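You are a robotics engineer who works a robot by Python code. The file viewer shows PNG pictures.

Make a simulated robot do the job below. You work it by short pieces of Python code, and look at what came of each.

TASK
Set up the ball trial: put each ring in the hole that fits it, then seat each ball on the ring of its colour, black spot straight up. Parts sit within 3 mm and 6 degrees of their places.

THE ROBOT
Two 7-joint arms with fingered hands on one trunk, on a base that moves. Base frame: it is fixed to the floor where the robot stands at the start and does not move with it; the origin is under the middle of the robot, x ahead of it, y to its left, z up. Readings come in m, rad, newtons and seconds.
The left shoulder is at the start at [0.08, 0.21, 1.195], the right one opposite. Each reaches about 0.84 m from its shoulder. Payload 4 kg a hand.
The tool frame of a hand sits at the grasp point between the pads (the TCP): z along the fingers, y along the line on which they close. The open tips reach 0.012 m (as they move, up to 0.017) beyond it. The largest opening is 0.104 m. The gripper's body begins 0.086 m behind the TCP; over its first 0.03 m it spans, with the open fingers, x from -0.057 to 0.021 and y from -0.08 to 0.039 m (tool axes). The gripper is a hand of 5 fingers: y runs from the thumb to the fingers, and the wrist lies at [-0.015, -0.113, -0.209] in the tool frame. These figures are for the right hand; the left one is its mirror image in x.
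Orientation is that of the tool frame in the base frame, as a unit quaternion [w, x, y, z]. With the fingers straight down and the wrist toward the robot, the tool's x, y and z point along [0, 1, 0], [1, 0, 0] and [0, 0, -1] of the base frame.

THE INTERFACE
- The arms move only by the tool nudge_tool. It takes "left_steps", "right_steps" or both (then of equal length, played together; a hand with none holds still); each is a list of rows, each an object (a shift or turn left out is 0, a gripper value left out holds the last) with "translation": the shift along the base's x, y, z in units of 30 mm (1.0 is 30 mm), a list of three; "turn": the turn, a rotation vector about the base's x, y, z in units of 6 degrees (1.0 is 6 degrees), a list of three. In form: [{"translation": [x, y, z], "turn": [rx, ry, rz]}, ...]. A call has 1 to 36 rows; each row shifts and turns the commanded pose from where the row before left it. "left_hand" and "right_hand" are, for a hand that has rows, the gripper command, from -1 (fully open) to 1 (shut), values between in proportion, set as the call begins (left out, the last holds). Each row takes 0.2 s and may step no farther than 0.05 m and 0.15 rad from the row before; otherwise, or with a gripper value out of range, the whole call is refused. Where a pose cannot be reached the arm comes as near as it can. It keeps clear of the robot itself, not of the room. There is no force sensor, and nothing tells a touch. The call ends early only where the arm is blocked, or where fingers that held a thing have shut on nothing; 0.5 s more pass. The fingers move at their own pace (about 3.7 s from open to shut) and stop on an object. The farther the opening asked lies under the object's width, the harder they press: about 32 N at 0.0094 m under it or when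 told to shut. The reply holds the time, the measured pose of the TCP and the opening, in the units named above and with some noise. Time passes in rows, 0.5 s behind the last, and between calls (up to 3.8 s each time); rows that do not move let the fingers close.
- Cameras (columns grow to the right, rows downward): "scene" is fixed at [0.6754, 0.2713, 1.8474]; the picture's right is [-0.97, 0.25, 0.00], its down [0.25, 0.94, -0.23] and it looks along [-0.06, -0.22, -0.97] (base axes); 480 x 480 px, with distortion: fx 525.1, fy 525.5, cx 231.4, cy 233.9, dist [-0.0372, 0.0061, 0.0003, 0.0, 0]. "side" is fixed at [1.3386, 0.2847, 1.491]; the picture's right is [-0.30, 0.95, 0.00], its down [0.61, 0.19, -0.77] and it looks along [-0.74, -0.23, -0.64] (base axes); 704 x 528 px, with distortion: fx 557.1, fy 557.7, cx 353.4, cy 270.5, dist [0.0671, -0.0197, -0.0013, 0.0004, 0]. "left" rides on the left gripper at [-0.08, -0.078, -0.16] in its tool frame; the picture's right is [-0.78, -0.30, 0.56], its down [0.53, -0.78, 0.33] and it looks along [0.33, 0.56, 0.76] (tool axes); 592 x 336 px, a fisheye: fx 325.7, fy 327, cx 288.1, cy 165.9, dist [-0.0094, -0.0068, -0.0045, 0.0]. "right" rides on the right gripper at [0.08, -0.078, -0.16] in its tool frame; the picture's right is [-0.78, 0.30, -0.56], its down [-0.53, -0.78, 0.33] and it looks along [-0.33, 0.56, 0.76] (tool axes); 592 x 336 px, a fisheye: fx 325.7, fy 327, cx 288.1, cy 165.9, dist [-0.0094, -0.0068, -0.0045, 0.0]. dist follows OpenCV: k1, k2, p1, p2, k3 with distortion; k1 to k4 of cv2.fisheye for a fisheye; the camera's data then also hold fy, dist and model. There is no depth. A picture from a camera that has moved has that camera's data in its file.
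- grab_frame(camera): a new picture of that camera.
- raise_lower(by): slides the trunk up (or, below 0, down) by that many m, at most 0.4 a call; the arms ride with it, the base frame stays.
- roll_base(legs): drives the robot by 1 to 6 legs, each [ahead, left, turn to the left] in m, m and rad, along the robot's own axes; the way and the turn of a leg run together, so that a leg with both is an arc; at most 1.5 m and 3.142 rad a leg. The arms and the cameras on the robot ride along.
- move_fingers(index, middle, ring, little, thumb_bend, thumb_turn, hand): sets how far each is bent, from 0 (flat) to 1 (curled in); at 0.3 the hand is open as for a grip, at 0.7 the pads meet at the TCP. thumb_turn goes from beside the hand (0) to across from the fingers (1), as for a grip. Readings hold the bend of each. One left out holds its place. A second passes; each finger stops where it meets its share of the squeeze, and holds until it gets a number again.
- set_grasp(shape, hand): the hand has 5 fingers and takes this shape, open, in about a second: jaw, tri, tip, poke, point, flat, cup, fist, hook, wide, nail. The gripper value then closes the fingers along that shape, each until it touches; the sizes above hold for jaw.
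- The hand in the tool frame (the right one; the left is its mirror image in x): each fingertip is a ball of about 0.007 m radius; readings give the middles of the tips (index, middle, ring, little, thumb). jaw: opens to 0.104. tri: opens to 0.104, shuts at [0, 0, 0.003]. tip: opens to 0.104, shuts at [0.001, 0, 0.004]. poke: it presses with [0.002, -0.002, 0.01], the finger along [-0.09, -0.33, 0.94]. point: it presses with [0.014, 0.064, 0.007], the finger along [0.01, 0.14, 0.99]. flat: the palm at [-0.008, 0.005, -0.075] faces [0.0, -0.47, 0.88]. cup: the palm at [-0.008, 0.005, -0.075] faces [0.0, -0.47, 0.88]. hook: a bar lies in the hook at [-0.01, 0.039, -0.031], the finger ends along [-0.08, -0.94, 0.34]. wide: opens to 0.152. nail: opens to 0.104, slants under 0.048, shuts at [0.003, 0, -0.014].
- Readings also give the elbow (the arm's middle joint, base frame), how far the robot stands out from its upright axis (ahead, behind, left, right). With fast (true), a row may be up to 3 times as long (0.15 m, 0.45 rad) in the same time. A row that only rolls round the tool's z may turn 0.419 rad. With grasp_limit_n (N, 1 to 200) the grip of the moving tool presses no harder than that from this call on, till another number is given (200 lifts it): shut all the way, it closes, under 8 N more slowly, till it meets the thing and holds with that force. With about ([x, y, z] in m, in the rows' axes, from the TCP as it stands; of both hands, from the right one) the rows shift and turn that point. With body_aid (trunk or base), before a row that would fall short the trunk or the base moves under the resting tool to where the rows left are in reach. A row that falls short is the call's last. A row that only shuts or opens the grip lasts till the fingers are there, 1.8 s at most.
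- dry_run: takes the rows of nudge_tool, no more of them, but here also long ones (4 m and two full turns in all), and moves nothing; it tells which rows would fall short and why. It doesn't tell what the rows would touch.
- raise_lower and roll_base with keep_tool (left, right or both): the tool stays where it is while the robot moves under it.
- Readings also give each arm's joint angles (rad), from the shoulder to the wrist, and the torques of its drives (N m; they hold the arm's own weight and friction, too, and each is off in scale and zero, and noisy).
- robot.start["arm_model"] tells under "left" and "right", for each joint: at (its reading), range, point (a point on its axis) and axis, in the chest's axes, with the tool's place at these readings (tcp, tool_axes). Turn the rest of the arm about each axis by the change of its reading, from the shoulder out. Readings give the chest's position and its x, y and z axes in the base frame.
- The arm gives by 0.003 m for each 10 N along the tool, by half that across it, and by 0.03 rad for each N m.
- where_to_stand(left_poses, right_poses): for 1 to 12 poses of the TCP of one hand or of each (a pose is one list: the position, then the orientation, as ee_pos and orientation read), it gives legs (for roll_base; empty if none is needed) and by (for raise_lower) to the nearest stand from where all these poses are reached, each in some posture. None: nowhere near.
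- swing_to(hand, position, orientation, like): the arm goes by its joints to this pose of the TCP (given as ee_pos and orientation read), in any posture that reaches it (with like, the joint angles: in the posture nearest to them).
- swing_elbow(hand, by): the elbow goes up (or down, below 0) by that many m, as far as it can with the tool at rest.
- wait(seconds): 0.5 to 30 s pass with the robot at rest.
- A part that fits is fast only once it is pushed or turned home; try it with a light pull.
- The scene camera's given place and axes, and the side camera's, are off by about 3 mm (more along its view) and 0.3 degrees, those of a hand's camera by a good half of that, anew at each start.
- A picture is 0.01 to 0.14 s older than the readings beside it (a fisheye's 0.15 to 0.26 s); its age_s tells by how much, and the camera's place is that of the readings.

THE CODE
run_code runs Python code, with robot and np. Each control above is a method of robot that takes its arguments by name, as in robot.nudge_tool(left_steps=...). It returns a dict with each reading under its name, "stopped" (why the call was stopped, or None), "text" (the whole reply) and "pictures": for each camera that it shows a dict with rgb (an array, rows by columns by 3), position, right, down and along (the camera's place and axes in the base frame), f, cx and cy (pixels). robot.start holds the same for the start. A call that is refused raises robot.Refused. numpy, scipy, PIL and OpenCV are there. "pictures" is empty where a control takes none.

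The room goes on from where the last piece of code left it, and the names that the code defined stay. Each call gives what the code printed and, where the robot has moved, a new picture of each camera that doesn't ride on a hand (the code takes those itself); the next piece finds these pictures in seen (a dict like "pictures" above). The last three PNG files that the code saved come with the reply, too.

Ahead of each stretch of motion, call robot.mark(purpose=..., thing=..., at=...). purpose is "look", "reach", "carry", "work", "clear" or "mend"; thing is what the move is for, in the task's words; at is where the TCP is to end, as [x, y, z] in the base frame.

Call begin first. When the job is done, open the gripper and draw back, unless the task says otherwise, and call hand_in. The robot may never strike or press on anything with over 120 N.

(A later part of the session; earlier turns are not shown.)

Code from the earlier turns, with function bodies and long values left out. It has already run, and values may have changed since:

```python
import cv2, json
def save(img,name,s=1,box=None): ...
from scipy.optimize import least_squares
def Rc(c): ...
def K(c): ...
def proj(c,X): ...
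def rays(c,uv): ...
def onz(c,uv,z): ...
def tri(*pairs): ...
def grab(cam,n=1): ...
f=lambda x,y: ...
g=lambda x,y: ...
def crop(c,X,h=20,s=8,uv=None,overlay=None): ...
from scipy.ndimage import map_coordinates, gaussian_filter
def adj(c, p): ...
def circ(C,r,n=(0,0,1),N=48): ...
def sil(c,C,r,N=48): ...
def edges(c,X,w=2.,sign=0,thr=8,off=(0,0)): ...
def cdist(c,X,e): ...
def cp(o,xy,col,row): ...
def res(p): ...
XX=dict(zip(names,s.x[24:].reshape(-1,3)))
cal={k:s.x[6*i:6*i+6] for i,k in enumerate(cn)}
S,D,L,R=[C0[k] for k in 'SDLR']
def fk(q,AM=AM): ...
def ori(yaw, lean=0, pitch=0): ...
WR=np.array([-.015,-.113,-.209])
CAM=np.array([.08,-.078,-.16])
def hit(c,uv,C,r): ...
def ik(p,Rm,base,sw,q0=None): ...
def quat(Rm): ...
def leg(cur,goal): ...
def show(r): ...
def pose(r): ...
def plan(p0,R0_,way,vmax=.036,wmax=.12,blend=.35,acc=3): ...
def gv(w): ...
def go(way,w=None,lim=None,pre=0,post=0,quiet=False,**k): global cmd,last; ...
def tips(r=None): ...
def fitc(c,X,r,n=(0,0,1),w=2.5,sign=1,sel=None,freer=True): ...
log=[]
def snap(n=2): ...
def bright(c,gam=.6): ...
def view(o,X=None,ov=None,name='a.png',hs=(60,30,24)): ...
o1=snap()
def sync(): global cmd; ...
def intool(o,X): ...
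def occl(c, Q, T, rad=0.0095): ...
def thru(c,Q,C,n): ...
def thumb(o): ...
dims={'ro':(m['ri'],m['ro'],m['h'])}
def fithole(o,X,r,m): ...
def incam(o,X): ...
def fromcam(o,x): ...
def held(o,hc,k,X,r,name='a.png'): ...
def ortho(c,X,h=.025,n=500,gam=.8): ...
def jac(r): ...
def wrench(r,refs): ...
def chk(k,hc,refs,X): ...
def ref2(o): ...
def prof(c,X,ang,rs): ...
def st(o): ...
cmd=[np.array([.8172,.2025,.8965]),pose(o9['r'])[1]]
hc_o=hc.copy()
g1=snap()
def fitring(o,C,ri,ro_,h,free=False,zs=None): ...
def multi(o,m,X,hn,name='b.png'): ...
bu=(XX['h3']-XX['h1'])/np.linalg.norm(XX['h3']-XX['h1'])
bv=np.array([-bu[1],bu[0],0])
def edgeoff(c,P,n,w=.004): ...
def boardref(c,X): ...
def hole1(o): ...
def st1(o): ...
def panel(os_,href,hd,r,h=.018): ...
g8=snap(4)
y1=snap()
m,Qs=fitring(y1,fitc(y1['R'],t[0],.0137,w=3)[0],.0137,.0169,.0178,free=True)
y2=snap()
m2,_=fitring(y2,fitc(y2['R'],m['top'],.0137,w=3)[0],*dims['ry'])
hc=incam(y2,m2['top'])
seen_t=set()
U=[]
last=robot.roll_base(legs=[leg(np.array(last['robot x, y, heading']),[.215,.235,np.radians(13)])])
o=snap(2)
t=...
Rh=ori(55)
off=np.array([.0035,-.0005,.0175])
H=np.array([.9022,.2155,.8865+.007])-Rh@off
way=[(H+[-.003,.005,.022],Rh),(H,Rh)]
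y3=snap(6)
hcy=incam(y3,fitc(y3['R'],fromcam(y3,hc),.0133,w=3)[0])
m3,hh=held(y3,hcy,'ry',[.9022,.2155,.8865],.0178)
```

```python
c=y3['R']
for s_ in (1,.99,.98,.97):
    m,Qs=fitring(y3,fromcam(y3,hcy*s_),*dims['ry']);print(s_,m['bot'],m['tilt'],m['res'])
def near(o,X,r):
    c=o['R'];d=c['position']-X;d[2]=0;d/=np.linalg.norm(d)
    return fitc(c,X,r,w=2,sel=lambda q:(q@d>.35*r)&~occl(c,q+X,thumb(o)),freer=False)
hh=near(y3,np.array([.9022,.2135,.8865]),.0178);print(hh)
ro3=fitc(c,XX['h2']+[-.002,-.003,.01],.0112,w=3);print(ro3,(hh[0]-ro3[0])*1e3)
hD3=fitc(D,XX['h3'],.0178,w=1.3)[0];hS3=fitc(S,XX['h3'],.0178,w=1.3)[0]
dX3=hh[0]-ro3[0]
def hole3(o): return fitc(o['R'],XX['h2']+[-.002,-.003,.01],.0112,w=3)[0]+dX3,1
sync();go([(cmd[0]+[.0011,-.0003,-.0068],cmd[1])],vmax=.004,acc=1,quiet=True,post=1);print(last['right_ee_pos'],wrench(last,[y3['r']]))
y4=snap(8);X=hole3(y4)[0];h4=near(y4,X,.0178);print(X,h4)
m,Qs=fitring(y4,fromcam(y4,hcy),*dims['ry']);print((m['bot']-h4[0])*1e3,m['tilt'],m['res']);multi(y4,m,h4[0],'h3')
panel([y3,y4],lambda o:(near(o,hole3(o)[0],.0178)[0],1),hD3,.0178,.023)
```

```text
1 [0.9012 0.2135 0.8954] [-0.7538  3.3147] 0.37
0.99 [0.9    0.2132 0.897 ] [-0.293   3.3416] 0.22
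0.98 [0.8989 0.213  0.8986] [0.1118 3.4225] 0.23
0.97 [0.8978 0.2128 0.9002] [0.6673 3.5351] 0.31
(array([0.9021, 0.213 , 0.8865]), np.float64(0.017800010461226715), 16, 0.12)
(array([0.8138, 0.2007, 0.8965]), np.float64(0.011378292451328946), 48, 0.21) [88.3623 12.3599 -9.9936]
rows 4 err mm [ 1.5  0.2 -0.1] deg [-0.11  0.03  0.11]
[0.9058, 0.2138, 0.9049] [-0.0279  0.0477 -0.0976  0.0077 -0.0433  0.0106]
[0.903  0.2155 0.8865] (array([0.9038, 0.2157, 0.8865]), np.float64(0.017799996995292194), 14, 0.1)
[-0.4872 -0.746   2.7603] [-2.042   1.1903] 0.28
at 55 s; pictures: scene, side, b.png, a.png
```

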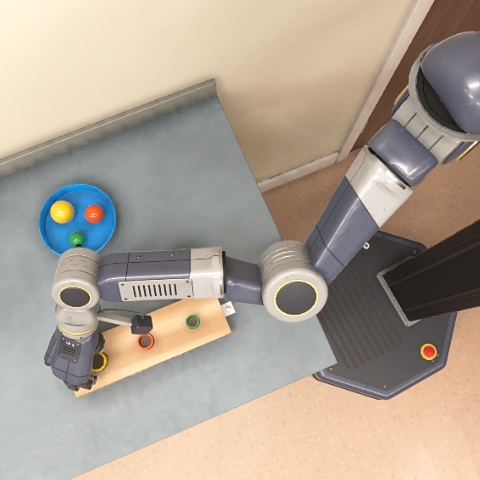

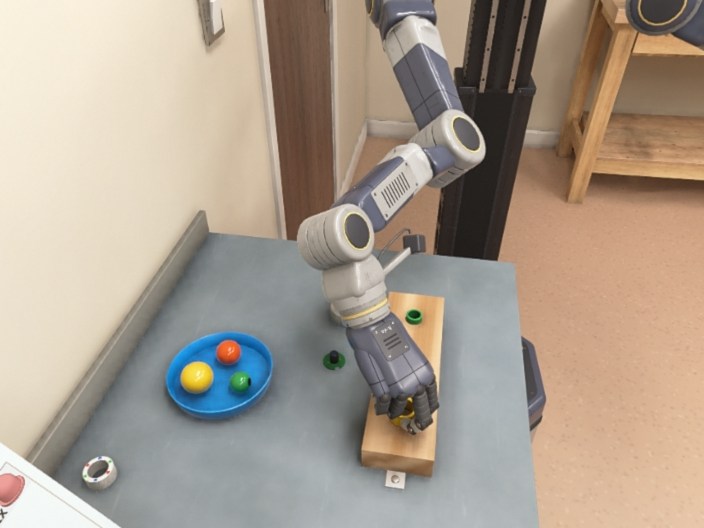

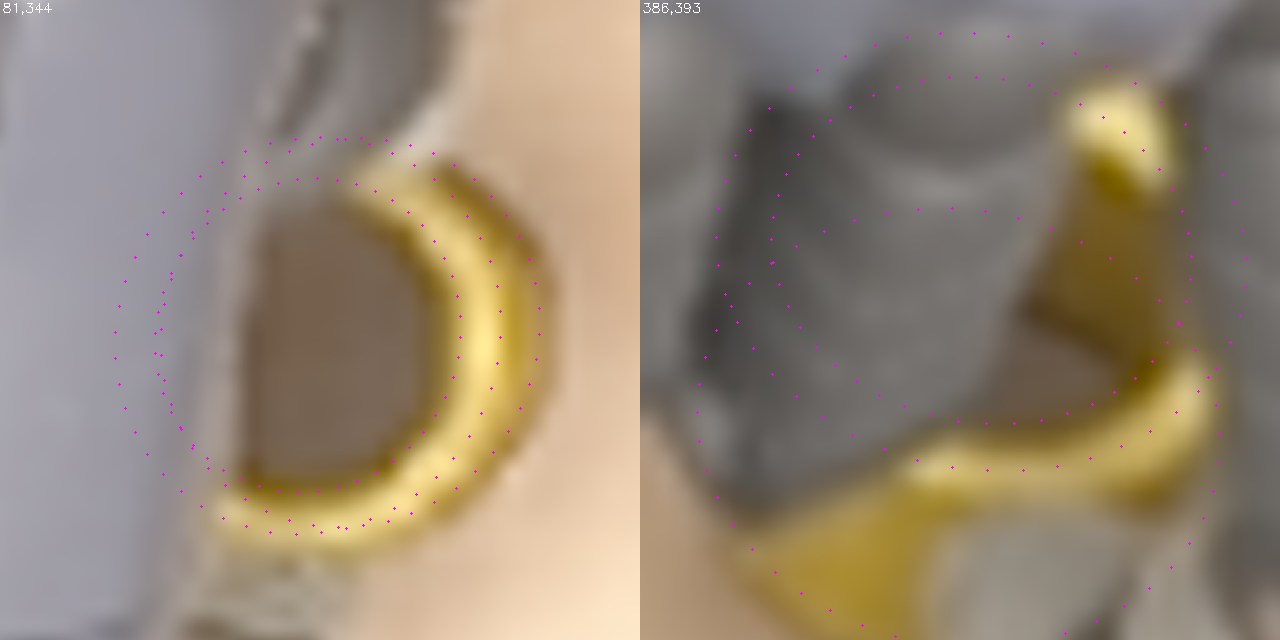

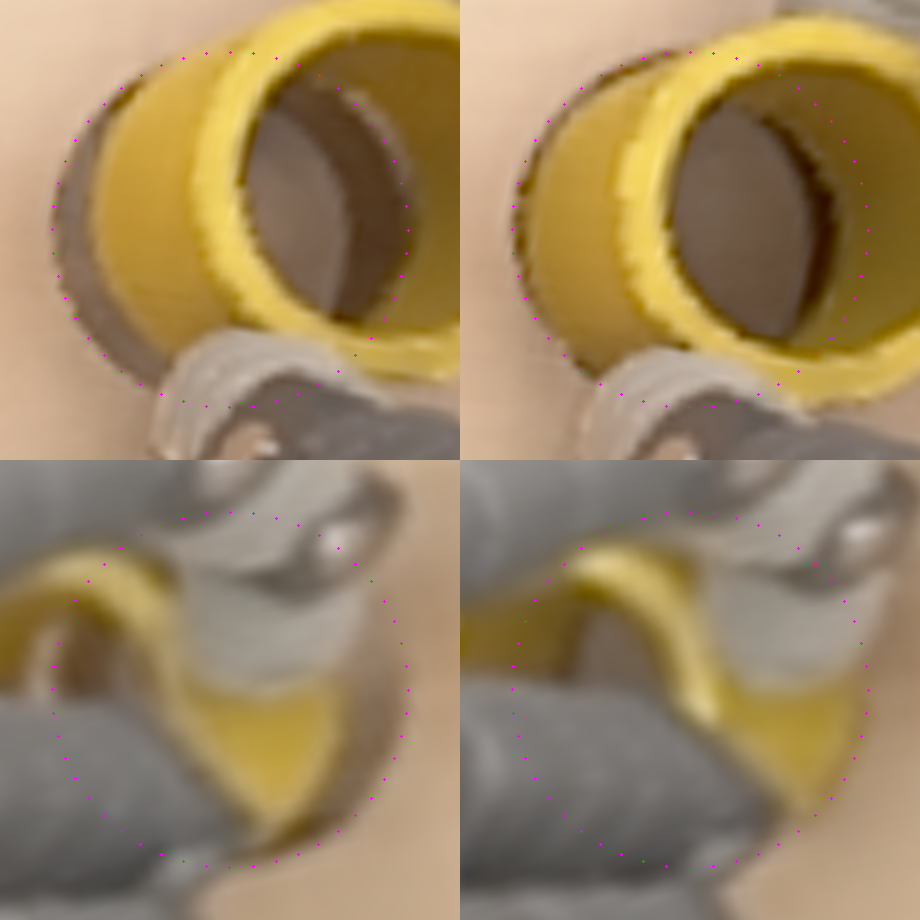

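```python
p=cmd[0].copy()
go([(p+[-.0001,.0007,-.0005],cmd[1]),(p+[-.0001,.0008,-.0036],cmd[1])],vmax=.0011,acc=1,quiet=True,post=1);print(last['right_ee_pos'],wrench(last,[y3['r'],y4['r']]))
y5=snap(8);dX3=h4[0]-hole3(y4)[0]+dX3
panel([y4,y5],hole3,hD3,.0178,.023)
```

```text
rows 6 err mm [ 1.1 -0.9  1. ] deg [-0.03 -0.11  0.11]
[0.9053, 0.2135, 0.9024] [-2.0142 -0.6246  3.4406 -0.0254 -0.0025 -0.0009]
at 57 s; pictures: scene, side, a.png
```

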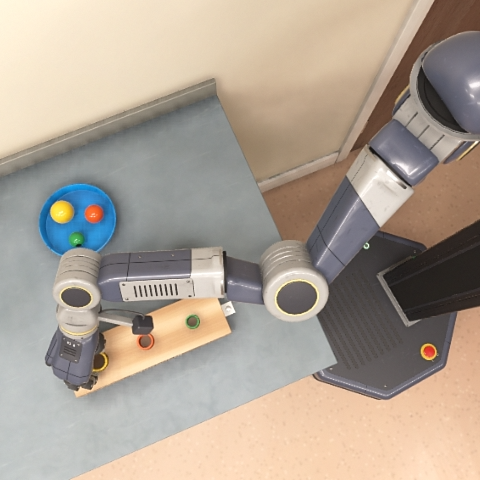

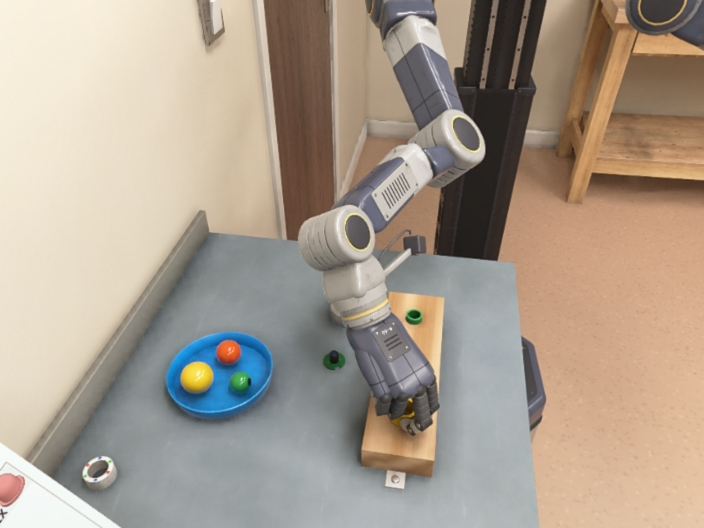

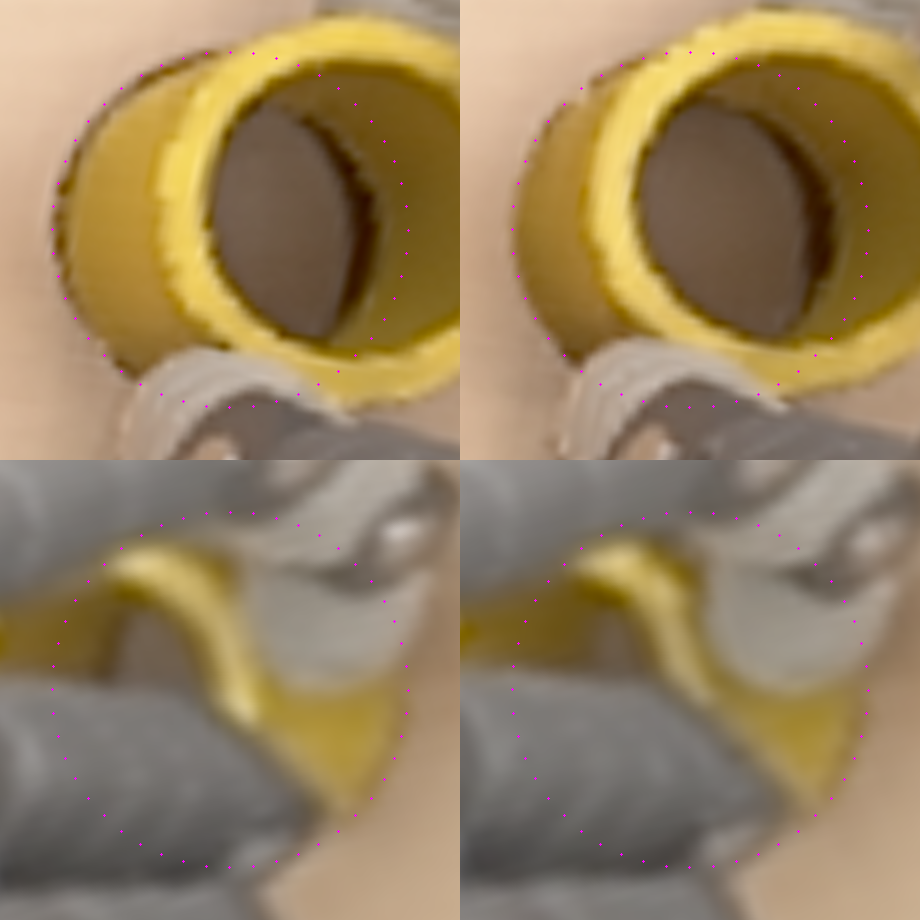

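```python
def ringstate(o,k,hc_):
    t=fitc(o['R'],fromcam(o,hc_),dims[k][0],w=3.5)[0];m,Qs=fitring(o,t,*dims[k]);return m
m=ringstate(y5,'ry',hcy*.99);print(m['tilt'],m['res'])
p=cmd[0].copy()
go([(p+[-.0013,-.0002,.0008],cmd[1]),(p+[-.0014,-.0002,-.0005],cmd[1])],vmax=.0008,acc=1,quiet=True,post=1);print(last['right_ee_pos'],wrench(last,[y3['r'],y4['r']]))
y6=snap(8);m=ringstate(y6,'ry',hcy*.99);print(m['tilt'],m['res'])
panel([y4,y5,y6],hole3,hD3,.0178,.023)
```

```text
[-6.6487  2.7946] 0.22
rows 6 err mm [ 1.2  0.  -2.1] deg [-0.07  0.14  0.  ]
[0.904, 0.2142, 0.8988] [ 0.7718  0.3466 -0.7147 -0.0064 -0.0282 -0.001 ]
[-4.124   2.7465] 0.27
at 58 s; pictures: scene, side, a.png
```

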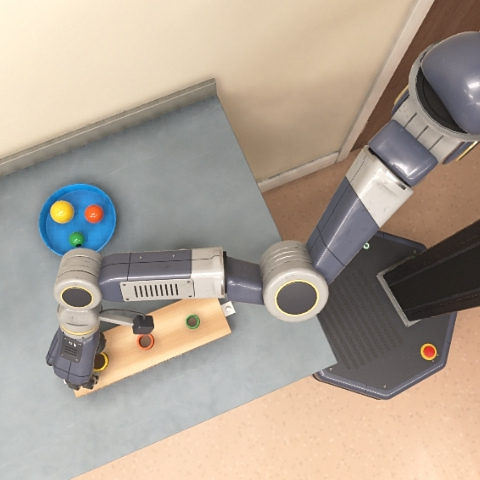

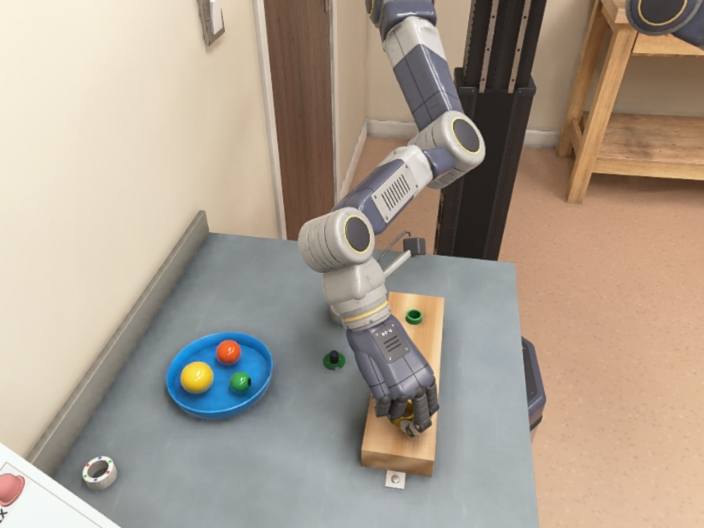

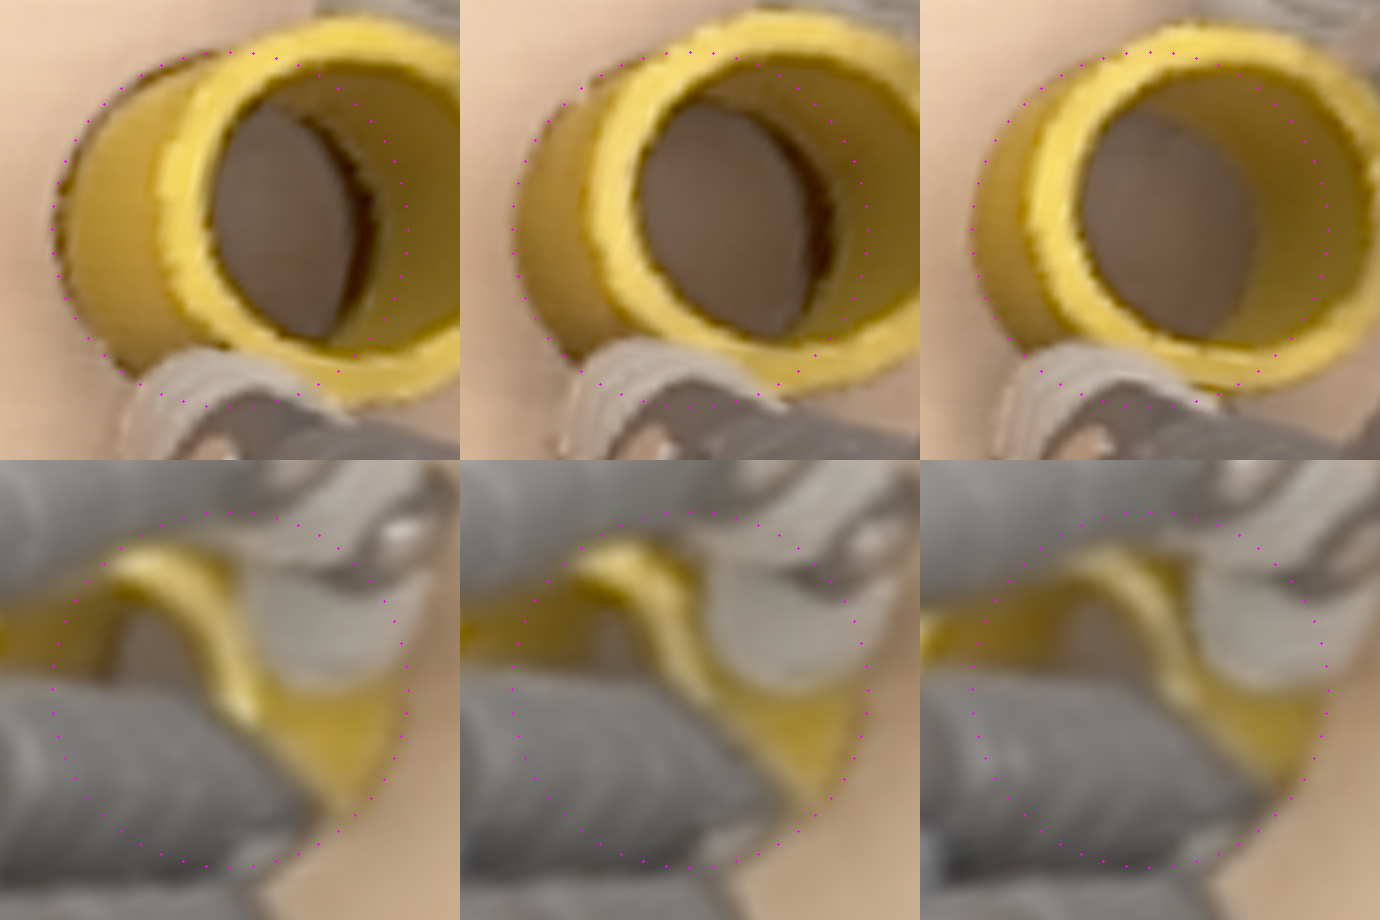

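```python
robot.mark(purpose='clear',thing='yellow ring',at=[.904,.214,.94])
go([],w=.044,post=1,quiet=True)
y7=snap(4);X,sc=hole3(y7);t=fitc(y7['R'],X+[0,0,.010],.0134,w=3);print((t[0]-X)*1e3,t[1:],last['right_gripper_width'])
view(y7,[.903,.215,.892],name='a.png',hs=(60,24,16))
Sb=adj(grab('scene',12),cal['S']);Db=adj(grab('side',12),cal['D'])
save(np.hstack([crop(Sb,XX['G'],12,24),crop(Db,XX['G'],16,18)]),'b.png')
save(np.hstack([crop(bright(y7['D']),[.88,.19,.99],150,3),crop(bright(y7['S']),[.86,.19,1.03],75,6)]),'c.png')
show(last)
```

```text
rows 1 err mm [ 1.2  0.1 -1.8] deg [-0.07  0.14  0.  ]
[-0.4107  0.359  10.    ] (np.float64(0.013759178282509905), 48, 0.2) 0.0441
stopped None t 59.6
  right_ee_pos [0.904, 0.2143, 0.8991]
  right_orientation [-0.002, 0.301, 0.954, 0.0]
  right_gripper_width 0.0441
  right_bend [0.53, 0.53, 0.96, 0.97, 0.52, 1.0]
  right_fingertips [[0.0088, 0.0295, 0.0043], [-0.0088, 0.0289, 0.0039], [-0.0247, -0.007, -0.0568], [-0.0371, -0.0081, -0.0627], [0.0, -0.03, 0.003]]
  right_joint angles [-0.262, 1.052, 1.011, 0.848, -0.22, -1.346, -1.229]
  right_joint torques [-1.07, 14.04, -2.15, 4.22, 0.86, 0.22, -0.01]
  right_elbow [0.5573, 0.1876, 1.0918]
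  robot x, y, heading [0.2126, 0.2395, 0.226]
  chest position [0.2192, 0.2401, 1.2498]
at 60 s; pictures: scene, side, a.png, b.png, c.png
```

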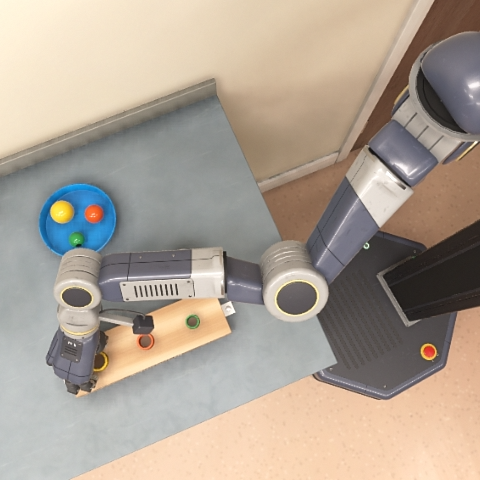

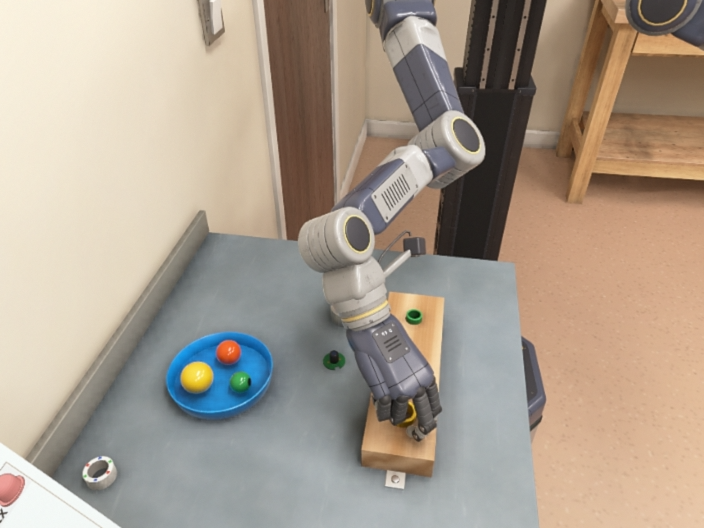

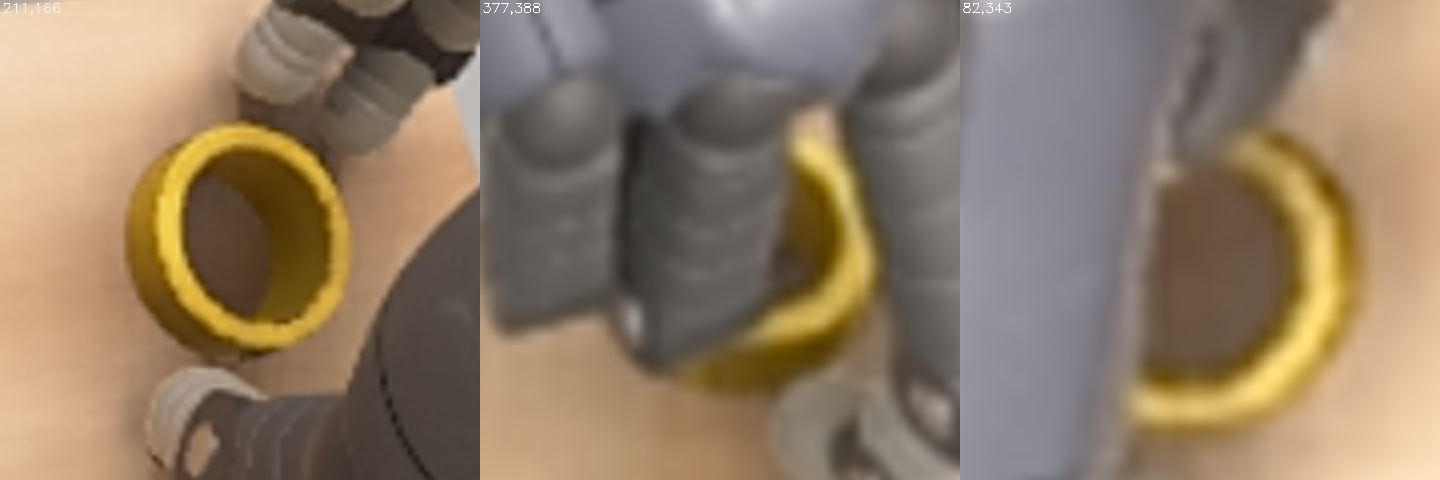

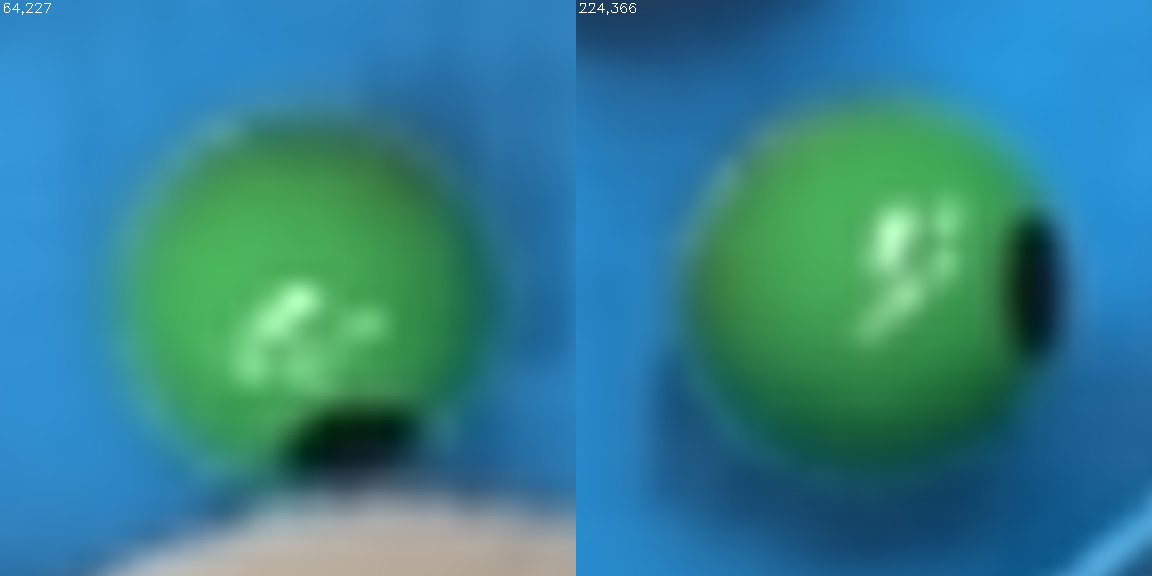

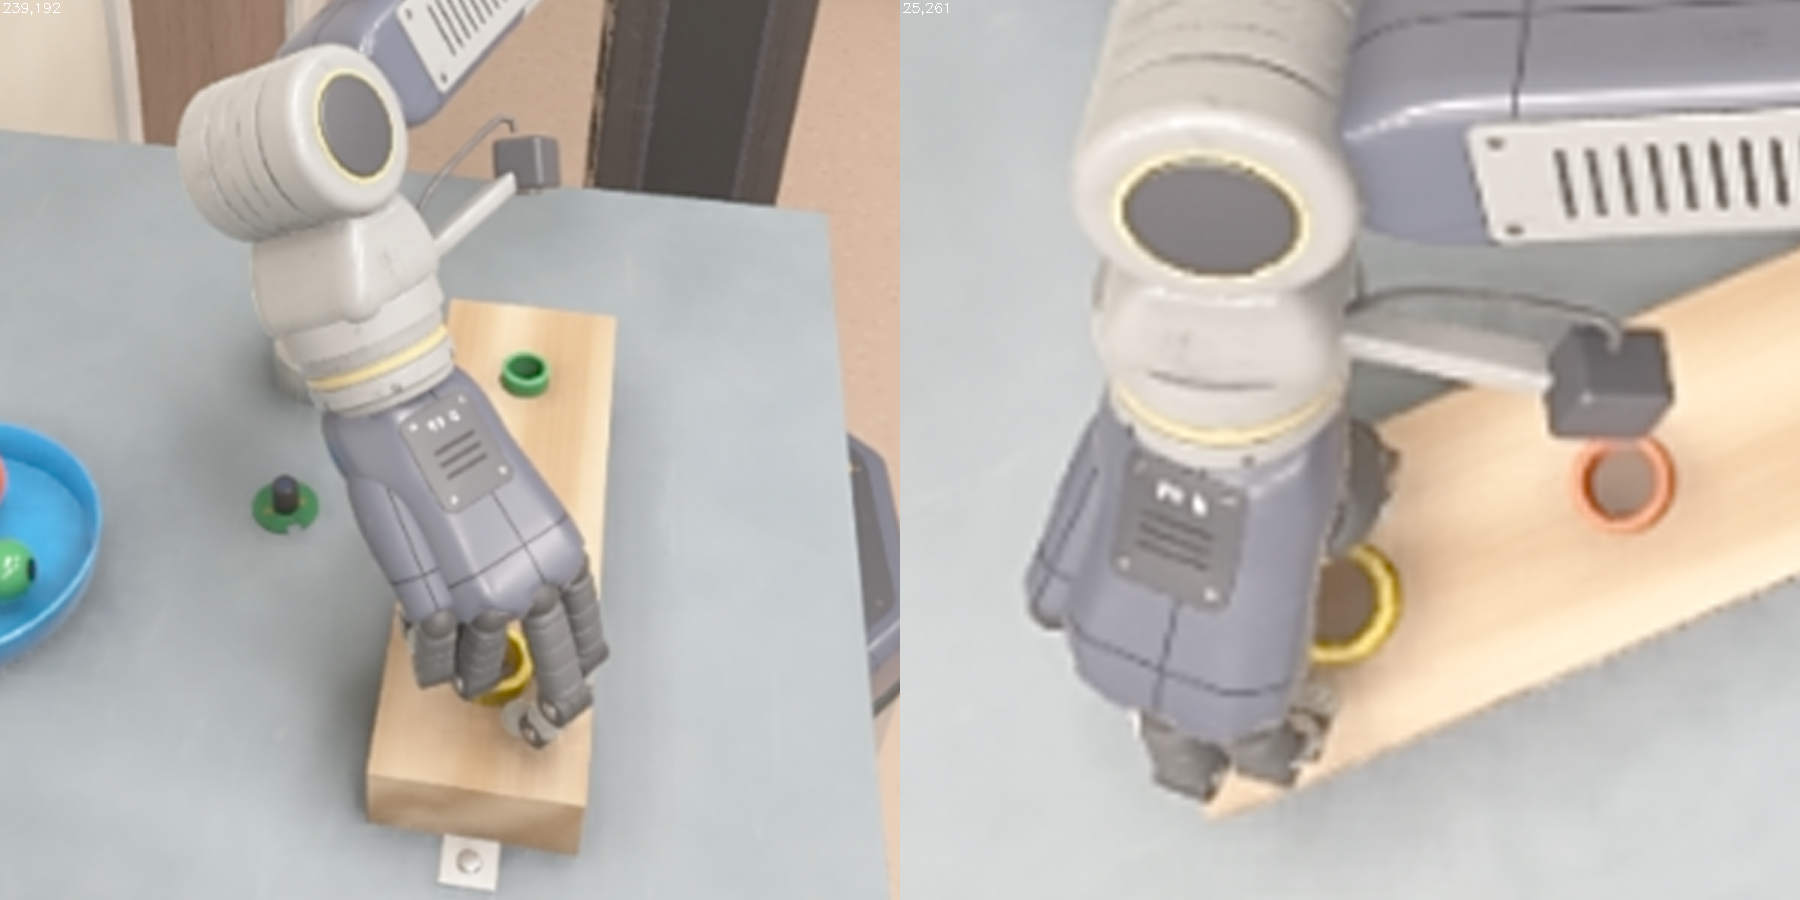

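```python
def ell(p,N=120):
    t=np.arange(N)*2*np.pi/N;x=p[3]*np.cos(t);y=p[4]*np.sin(t);c_,s_=np.cos(p[5]),np.sin(p[5]);return np.c_[p[0]+c_*x-s_*y,p[1]+s_*x+c_*y,np.full(N,p[2])]
def ridge(c,X,w):
    u=proj(c,X);t=np.roll(u,-1,0)-np.roll(u,1,0);n=np.c_[t[:,1],-t[:,0]];n/=np.linalg.norm(n,axis=1,keepdims=True);s=np.arange(-w,w,.1);P=u[:,None]+s[None,:,None]*n[:,None]
    im=c['rgbf'][...,2]+c['rgbf'][...,1];im=im-gaussian_filter(im,1.5);I=map_coordinates(im,[P[...,1],P[...,0]],order=3);return u+s[I.argmax(1)][:,None]*n
p=np.array([.8956,-.0522,.875,.076,.068,.8])
for w in (5,3,2,1.5):
    E=[(c,ridge(c,ell(p),w)) for c in (S,D,R)]
    q=least_squares(lambda p:np.concatenate([cdist(c,ell(p,240),e) for c,e in E]),p,x_scale=[.001]*5+[.1],loss='cauchy',f_scale=.4);p=q.x
rim=p;print(rim,np.median(np.abs(q.fun)))
fl=rim.copy();fl[2]=.854;fl[3:5]-=.004
save(np.hstack([crop(c,p[:3],60,4,overlay=[ell(rim),ell(fl)]) for c in (S,D,R)]),'a.png')
# hand joints by triangulation
def tt(o,*prs):
    X,e=tri(*[(o[k],uv) for k,uv in prs]);return X,e
def handpts(h):
    # h: half distance of tip middles ; list of (a,b,r) capsules in tool frame
    caps=[];d=h-.03
    for x,ex in ((.009,0),(-.009,.002)):
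        ch=[(x,h,.004),(x*1.1,.041+ex+d*.85,-.004+d*.15),(x*1.25,.045+ex+d*.5,-.024),(x*1.35,.030,-.062)]
        caps+=[(ch[0],ch[1],.0075),(ch[1],ch[2],.008),(ch[2],ch[3],.009)]
    ch=[(0,-h,.003),(.001,-.038-d*.8,-.016),(.003,-.046-d*.5,-.045),(.003,-.035,-.095)];caps+=[(ch[0],ch[1],.009),(ch[1],ch[2],.011),(ch[2],ch[3],.018)]
    caps+=[((-.029,.03,-.06),(-.030,.012,-.021),.009),((-.030,.012,-.021),(-.026,-.012,-.038),.008),((-.026,-.012,-.038),(-.025,-.007,-.06),.008)]
    caps+=[((-.046,.025,-.066),(-.046,.012,-.033),.009),((-.046,.012,-.033),(-.040,-.010,-.046),.008),((-.04,-.01,-.046),(-.037,-.007,-.066),.008)]
    for x in (-.04,-.018,.004): caps.append(((x,.022,-.072),(x*.6-.006,-.04,-.112),.019))
    caps+=[((-.015,-.055,-.133),tuple(WR),.036),(tuple(WR),tuple(WR),.052),((.086,-.087,-.172),(.086,-.087,-.172),.026),((.02,-.07,-.15),(.08,-.082,-.165),.008)]
    P=[];r=[];g=[]
    for i,(a,b,rr) in enumerate(caps):
        n=max(2,int(np.linalg.norm(np.subtract(a,b))/.003));P+=list(np.linspace(a,b,n));r+=[rr]*n;g+=[i]*n
    return np.array(P),np.array(r),np.array(g)
p,Rm=pose(last);P,r_,g_=handpts(.0295);W=p+P@Rm.T;Wf=W+[.0015,.002,0]
save(np.hstack([crop(bright(y7['R']),p+[0,0,.02],130,3,overlay=[W]),crop(bright(y7['D']),p+[0,0,.03],65,6,overlay=[Wf])]),'b.png')
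p,Rm=pose(g1['r']);P,r_,g_=handpts(.029);Wf2=p+P@Rm.T+[.003,.002,0]
save(np.hstack([crop(bright(y7['S']),[.86,.19,1.03],75,5,overlay=[Wf]),crop(bright(g1['S']),p+[0,0,.08],75,5,overlay=[Wf2])]),'c.png')
```

```text
[ 0.8963 -0.0504  0.8741  0.0725  0.0732  1.2492] 0.18220968696391804
at 60 s; pictures: a.png, b.png, c.png
```

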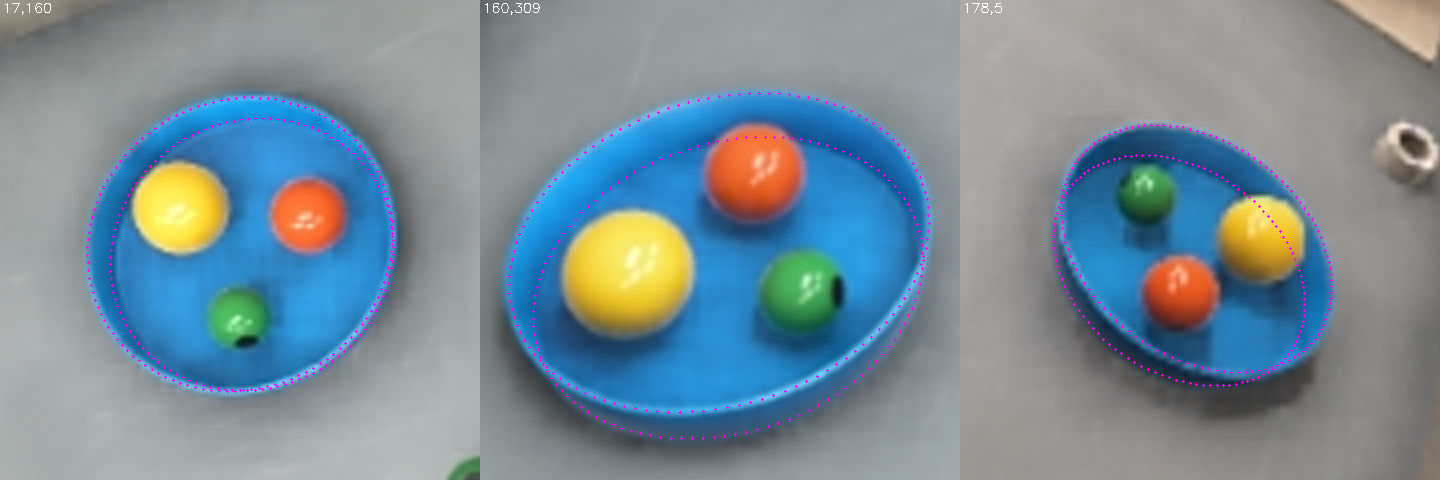

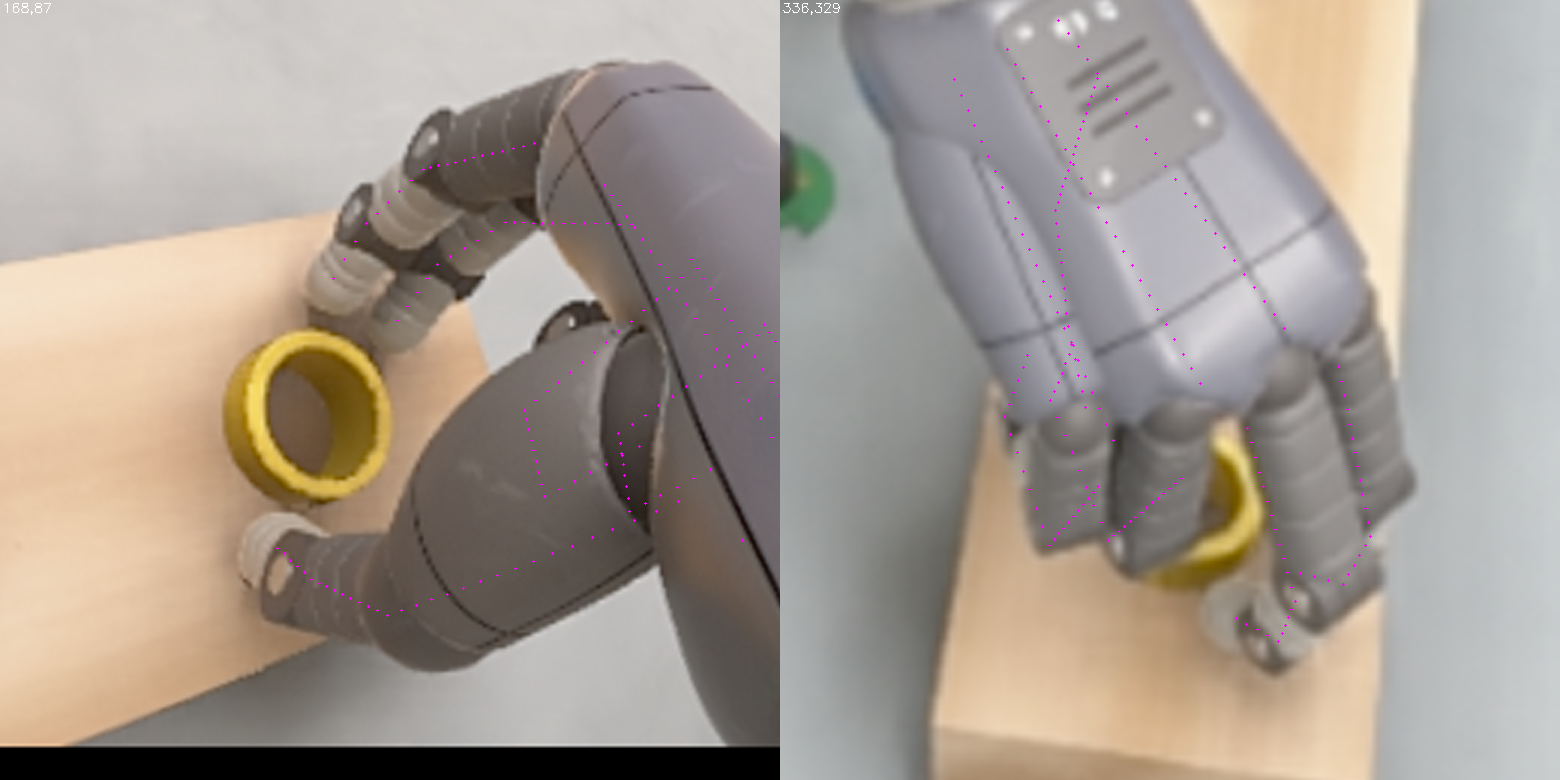

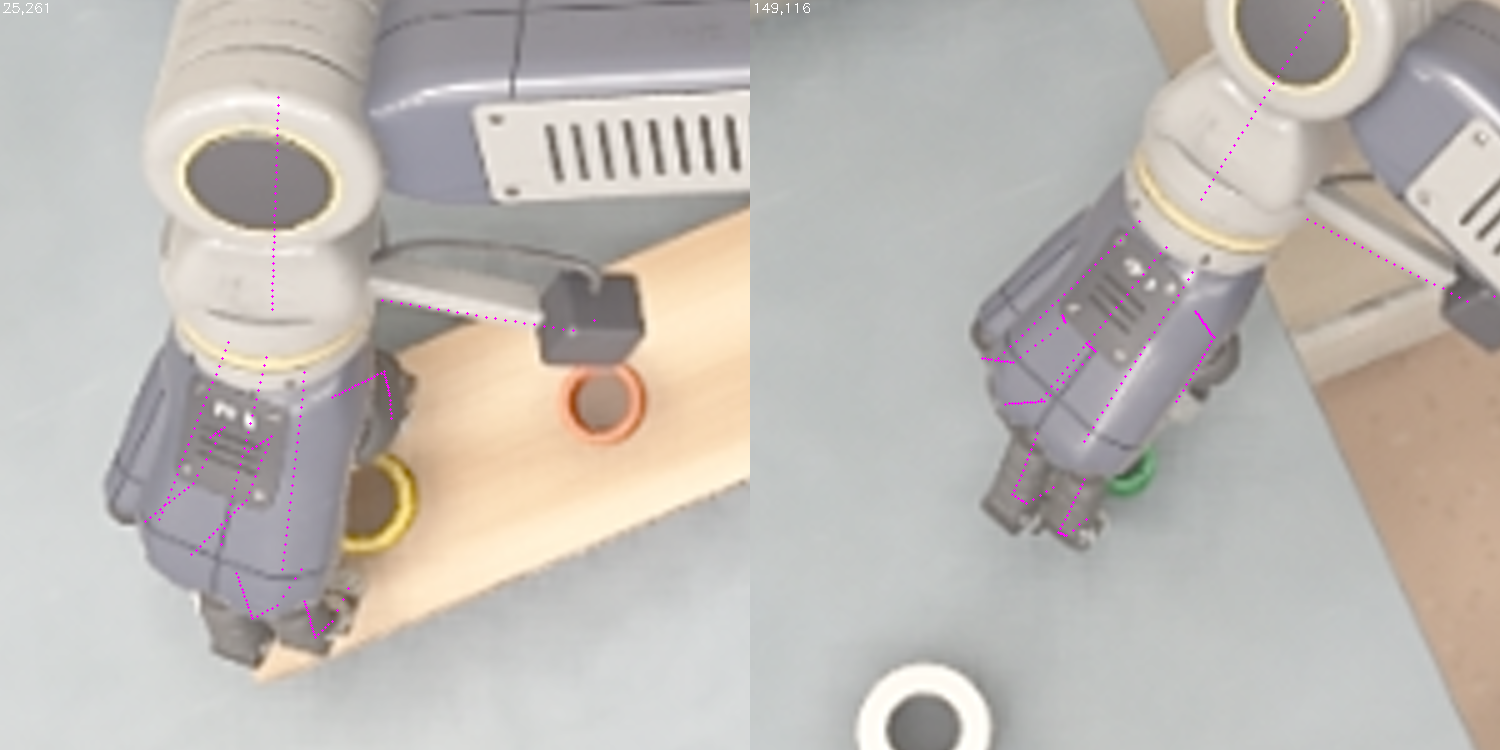

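```python
BR={'G':.0142,'O':.0177,'Y':.0221};HN={'G':'h1','O':'h2','Y':'h3'};RI={'h1':.0093,'h2':.0112,'h3':.0135};RO={'h1':.012,'h2':.0144,'h3':.017}
seat={k:XX[HN[k]]+[0,0,.010+np.sqrt(BR[k]**2-RI[HN[k]]**2)] for k in BR};print(seat)
BT=np.array([.0005,0,.0035])
balls={k:XX[k].copy() for k in BR}
def clear(C,Rm,k,h,det=False):
    P,r_,g_=handpts(h) if not isinstance(h,tuple) else h;W=C+(P-BT)@Rm.T;d={}
    d['table']=W[:,2]-.8497
    rr=np.hypot(W[:,0]-rim[0],W[:,1]-rim[1]);d['floor']=np.where(rr<.073,W[:,2]-.8543,1)
    d['rim']=np.hypot(rr-.0728+.004*np.clip((.874-W[:,2])/.02,0,1),np.maximum(W[:,2]-.874,0))-.001
    d['wall']=(W-[.571,-.26,0])@bv-np.where(W[:,2]<.93,.015,0)
    q=W-XX['h2'];d['board']=np.linalg.norm(np.maximum(np.c_[np.abs(q@bu)-.1475,np.abs(q@bv)-.0445,q[:,2]],0),axis=1)
    for n in RO: q=W-XX[n];d[n]=np.hypot(np.maximum(np.hypot(q[:,0],q[:,1])-RO[n],0),np.maximum(q[:,2]-.01,0))
    for n,(x,y,z,ra) in {'grey':(.7167,.0789,.874,.027),'pcb':(.8124,.0918,.87,.02)}.items(): d[n]=np.hypot(np.maximum(np.hypot(W[:,0]-x,W[:,1]-y)-ra,0),np.maximum(W[:,2]-z,0))
    for n in balls:
        if n!=k: d[n]=np.linalg.norm(W-balls[n],axis=1)-BR[n]
    o=sorted((round(float((v-r_).min())*1e3,1),n,int(g_[(v-r_).argmin()])) for n,v in d.items())
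    return o[:4]+[x for x in o if x[1]=='wall'] if det else o[0][0]
def lp(u):
    # lean, pitch such that tool direction u points up
    return np.degrees(np.arctan2(-u[0],-u[2])),np.degrees(np.arcsin(-u[1]))
print(lp(ori(10,30,12).T@[0,0,1]))
sG=np.array([-.11,.945,.30]);sG/=np.linalg.norm(sG)
hp=handpts(.0275);hq=handpts(.0205);out=[]
for yaw in range(-15,36,5):
  for lean in range(20,56,5):
    for pit in range(-20,21,5):
        R1_=ori(yaw,lean,pit);l2,p2=lp(R1_.T@sG);a=min(clear(balls['G'],R1_,'G',h) for h in (hp,hq));b=min(clear(seat['G'],ori(10,l2,p2),'G',h) for h in (hp,hq))
        out.append((min(a,b),a,b,yaw,lean,pit,round(l2),round(p2)))
for x in sorted(out)[::-1][:14]: print(x,clear(balls['G'],ori(*x[3:6]),'G',hp,True)[:3],clear(seat['G'],ori(10,*x[6:]),'G',hq,True)[:2])
```

```text
{'G': array([0.7261, 0.1922, 0.9072]), 'O': array([0.8151, 0.2048, 0.9102]), 'Y': array([0.9042, 0.2174, 0.914 ])}
(np.float64(29.999999999999996), np.float64(12.0))
(0.6, 1.1, 0.6, -5, 20, -10, -51, 8) [(1.1, 'rim', 1), (1.2, 'floor', 6), (5.8, 'table', 6)] [(0.5, 'h1', 3), (1.9, 'board', 9)]
(0.4, 1.2, 0.4, -10, 30, -10, -39, 13) [(1.2, 'floor', 6), (1.2, 'rim', 1), (5.8, 'table', 6)] [(0.3, 'h1', 3), (2.4, 'board', 3)]
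(0.2, 0.2, 0.9, -5, 25, -10, -46, 8) [(0.2, 'rim', 1), (1.2, 'floor', 6), (5.8, 'table', 6)] [(0.8, 'h1', 3), (3.3, 'board', 3)]
(0.1, 1.2, 0.1, -10, 25, -10, -44, 13) [(1.2, 'floor', 6), (1.8, 'rim', 1), (5.8, 'table', 6)] [(0.0, 'h1', 3), (1.9, 'board', 3)]
(-0.2, 1.2, -0.2, -10, 20, -10, -49, 13) [(1.2, 'floor', 6), (2.6, 'rim', 1), (5.8, 'table', 6)] [(-0.3, 'h1', 3), (1.3, 'board', 3)]
(-0.2, -0.2, 0.8, -10, 35, -10, -34, 13) [(-0.2, 'rim', 7), (1.2, 'floor', 6), (5.8, 'table', 6)] [(0.7, 'h1', 3), (3.1, 'board', 3)]
(-0.3, -0.3, 1.5, 0, 20, -10, -52, 3) [(-0.3, 'rim', 1), (1.2, 'floor', 6), (5.8, 'table', 6)] [(1.5, 'h1', 3), (2.2, 'board', 9)]
(-0.4, -0.1, -0.4, -10, 25, -5, -46, 14) [(-0.1, 'rim', 1), (3.6, 'floor', 6), (8.2, 'table', 6)] [(-0.3, 'h1', 3), (1.3, 'board', 3)]
(-0.5, -0.5, 1.2, -5, 30, -10, -41, 8) [(-0.5, 'rim', 1), (1.2, 'floor', 6), (5.8, 'table', 6)] [(1.2, 'h1', 3), (3.8, 'board', 3)]
(-0.8, 0.2, -0.8, -15, 30, -10, -38, 17) [(0.2, 'rim', 7), (1.2, 'floor', 6), (5.8, 'table', 6)] [(-0.3, 'h1', 3), (1.3, 'board', 3)]
(-0.8, -0.8, 0.2, -5, 20, -5, -51, 10) [(-0.8, 'rim', 1), (3.5, 'floor', 6), (8.1, 'table', 6)] [(0.2, 'h1', 3), (1.5, 'board', 9)]
(-0.9, 1.0, -0.9, -10, 20, -5, -51, 14) [(1.0, 'rim', 1), (3.5, 'floor', 6), (8.1, 'table', 6)] [(-0.6, 'h1', 3), (0.8, 'board', 9)]
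(-1.1, -1.1, 0.0, -10, 30, -5, -41, 14) [(-1.1, 'rim', 1), (3.6, 'floor', 6), (8.2, 'table', 6)] [(0.0, 'h1', 3), (1.9, 'board', 3)]
(-1.2, -0.9, -1.2, -15, 35, -5, -35, 19) [(-0.9, 'rim', 1), (3.6, 'floor', 6), (8.2, 'table', 6)] [(-0.5, 'h1', 3), (1.0, 'board', 3)]
at 60 s; pictures: none, as the robot has not moved
```

```python
def onplane_tool(o,cam,uv,x,off=np.zeros(3)):
    p,Rm=pose(o['r']);c=o[cam];a=Rm.T@(c['position']-p-off);v=Rm.T@rays(c,[uv])[0];return a+v*(x-a[0])/v[0]
fR=lambda x,y:(168+(x+.5)/3-.5,87+(y+.5)/3-.5);fD=lambda x,y:(336+(x-780+.5)/6-.5,329+(y+.5)/6-.5)
for x in (.0165,.018): print('idx DIP',onplane_tool(y7,'R',fR(353,213),x),'PIP',onplane_tool(y7,'R',fR(427,140),x+.002))
print('idx tip',onplane_tool(y7,'R',fR(339,280),.009),'mid tip',onplane_tool(y7,'R',fR(400,320),-.009),'thumb tip',onplane_tool(y7,'R',fR(277,550),0),'thumb IP cap',onplane_tool(y7,'R',fR(281,576),.0085),onplane_tool(y7,'R',fR(281,576),.011))
off=np.array([.0015,.002,0])
for x in (-.0155,-.017): print('mid DIP',onplane_tool(y7,'D',fD(1258,633),x,off),'PIP',onplane_tool(y7,'D',fD(1297,600),x,off))
print('mid tip',onplane_tool(y7,'D',fD(1233,619),-.009,off),'ring PIP',onplane_tool(y7,'D',fD(1120,545),-.036,off))
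ims=[]
for o in (g1,o1,y1,g8):
    p,Rm=pose(o['r']);ims.append(crop(bright(o['D']),p+[0,0,.025],45,5))
save(np.hstack(ims),'a.png')
p,Rm=pose(robot.start);save(np.hstack([crop(bright(D),p+[0,0,.04],55,7),crop(bright(S),p+[0,0,.04],64,6)[:770]if False else cv2.resize(crop(bright(S),p+[0,0,.04],64,6),(770,770))]),'b.png')
```

```text
idx DIP [ 0.0165  0.0354 -0.011 ] PIP [ 0.0185  0.0402 -0.0363]
idx DIP [ 0.018   0.0326 -0.0146] PIP [ 0.02    0.0372 -0.0394]
idx tip [0.009  0.0276 0.0007] mid tip [-0.009   0.0292  0.0027] thumb tip [ 0.     -0.03    0.0028] thumb IP cap [ 0.0085 -0.0405 -0.0196] [ 0.011  -0.0419 -0.0247]
mid DIP [-0.0155  0.0419 -0.0112] PIP [-0.0155  0.051  -0.0329]
mid DIP [-0.017   0.0433 -0.0142] PIP [-0.017   0.0523 -0.0358]
mid tip [-0.009   0.0288  0.0052] ring PIP [-0.036   0.0218 -0.0354]
at 60 s; pictures: a.png, b.png
```

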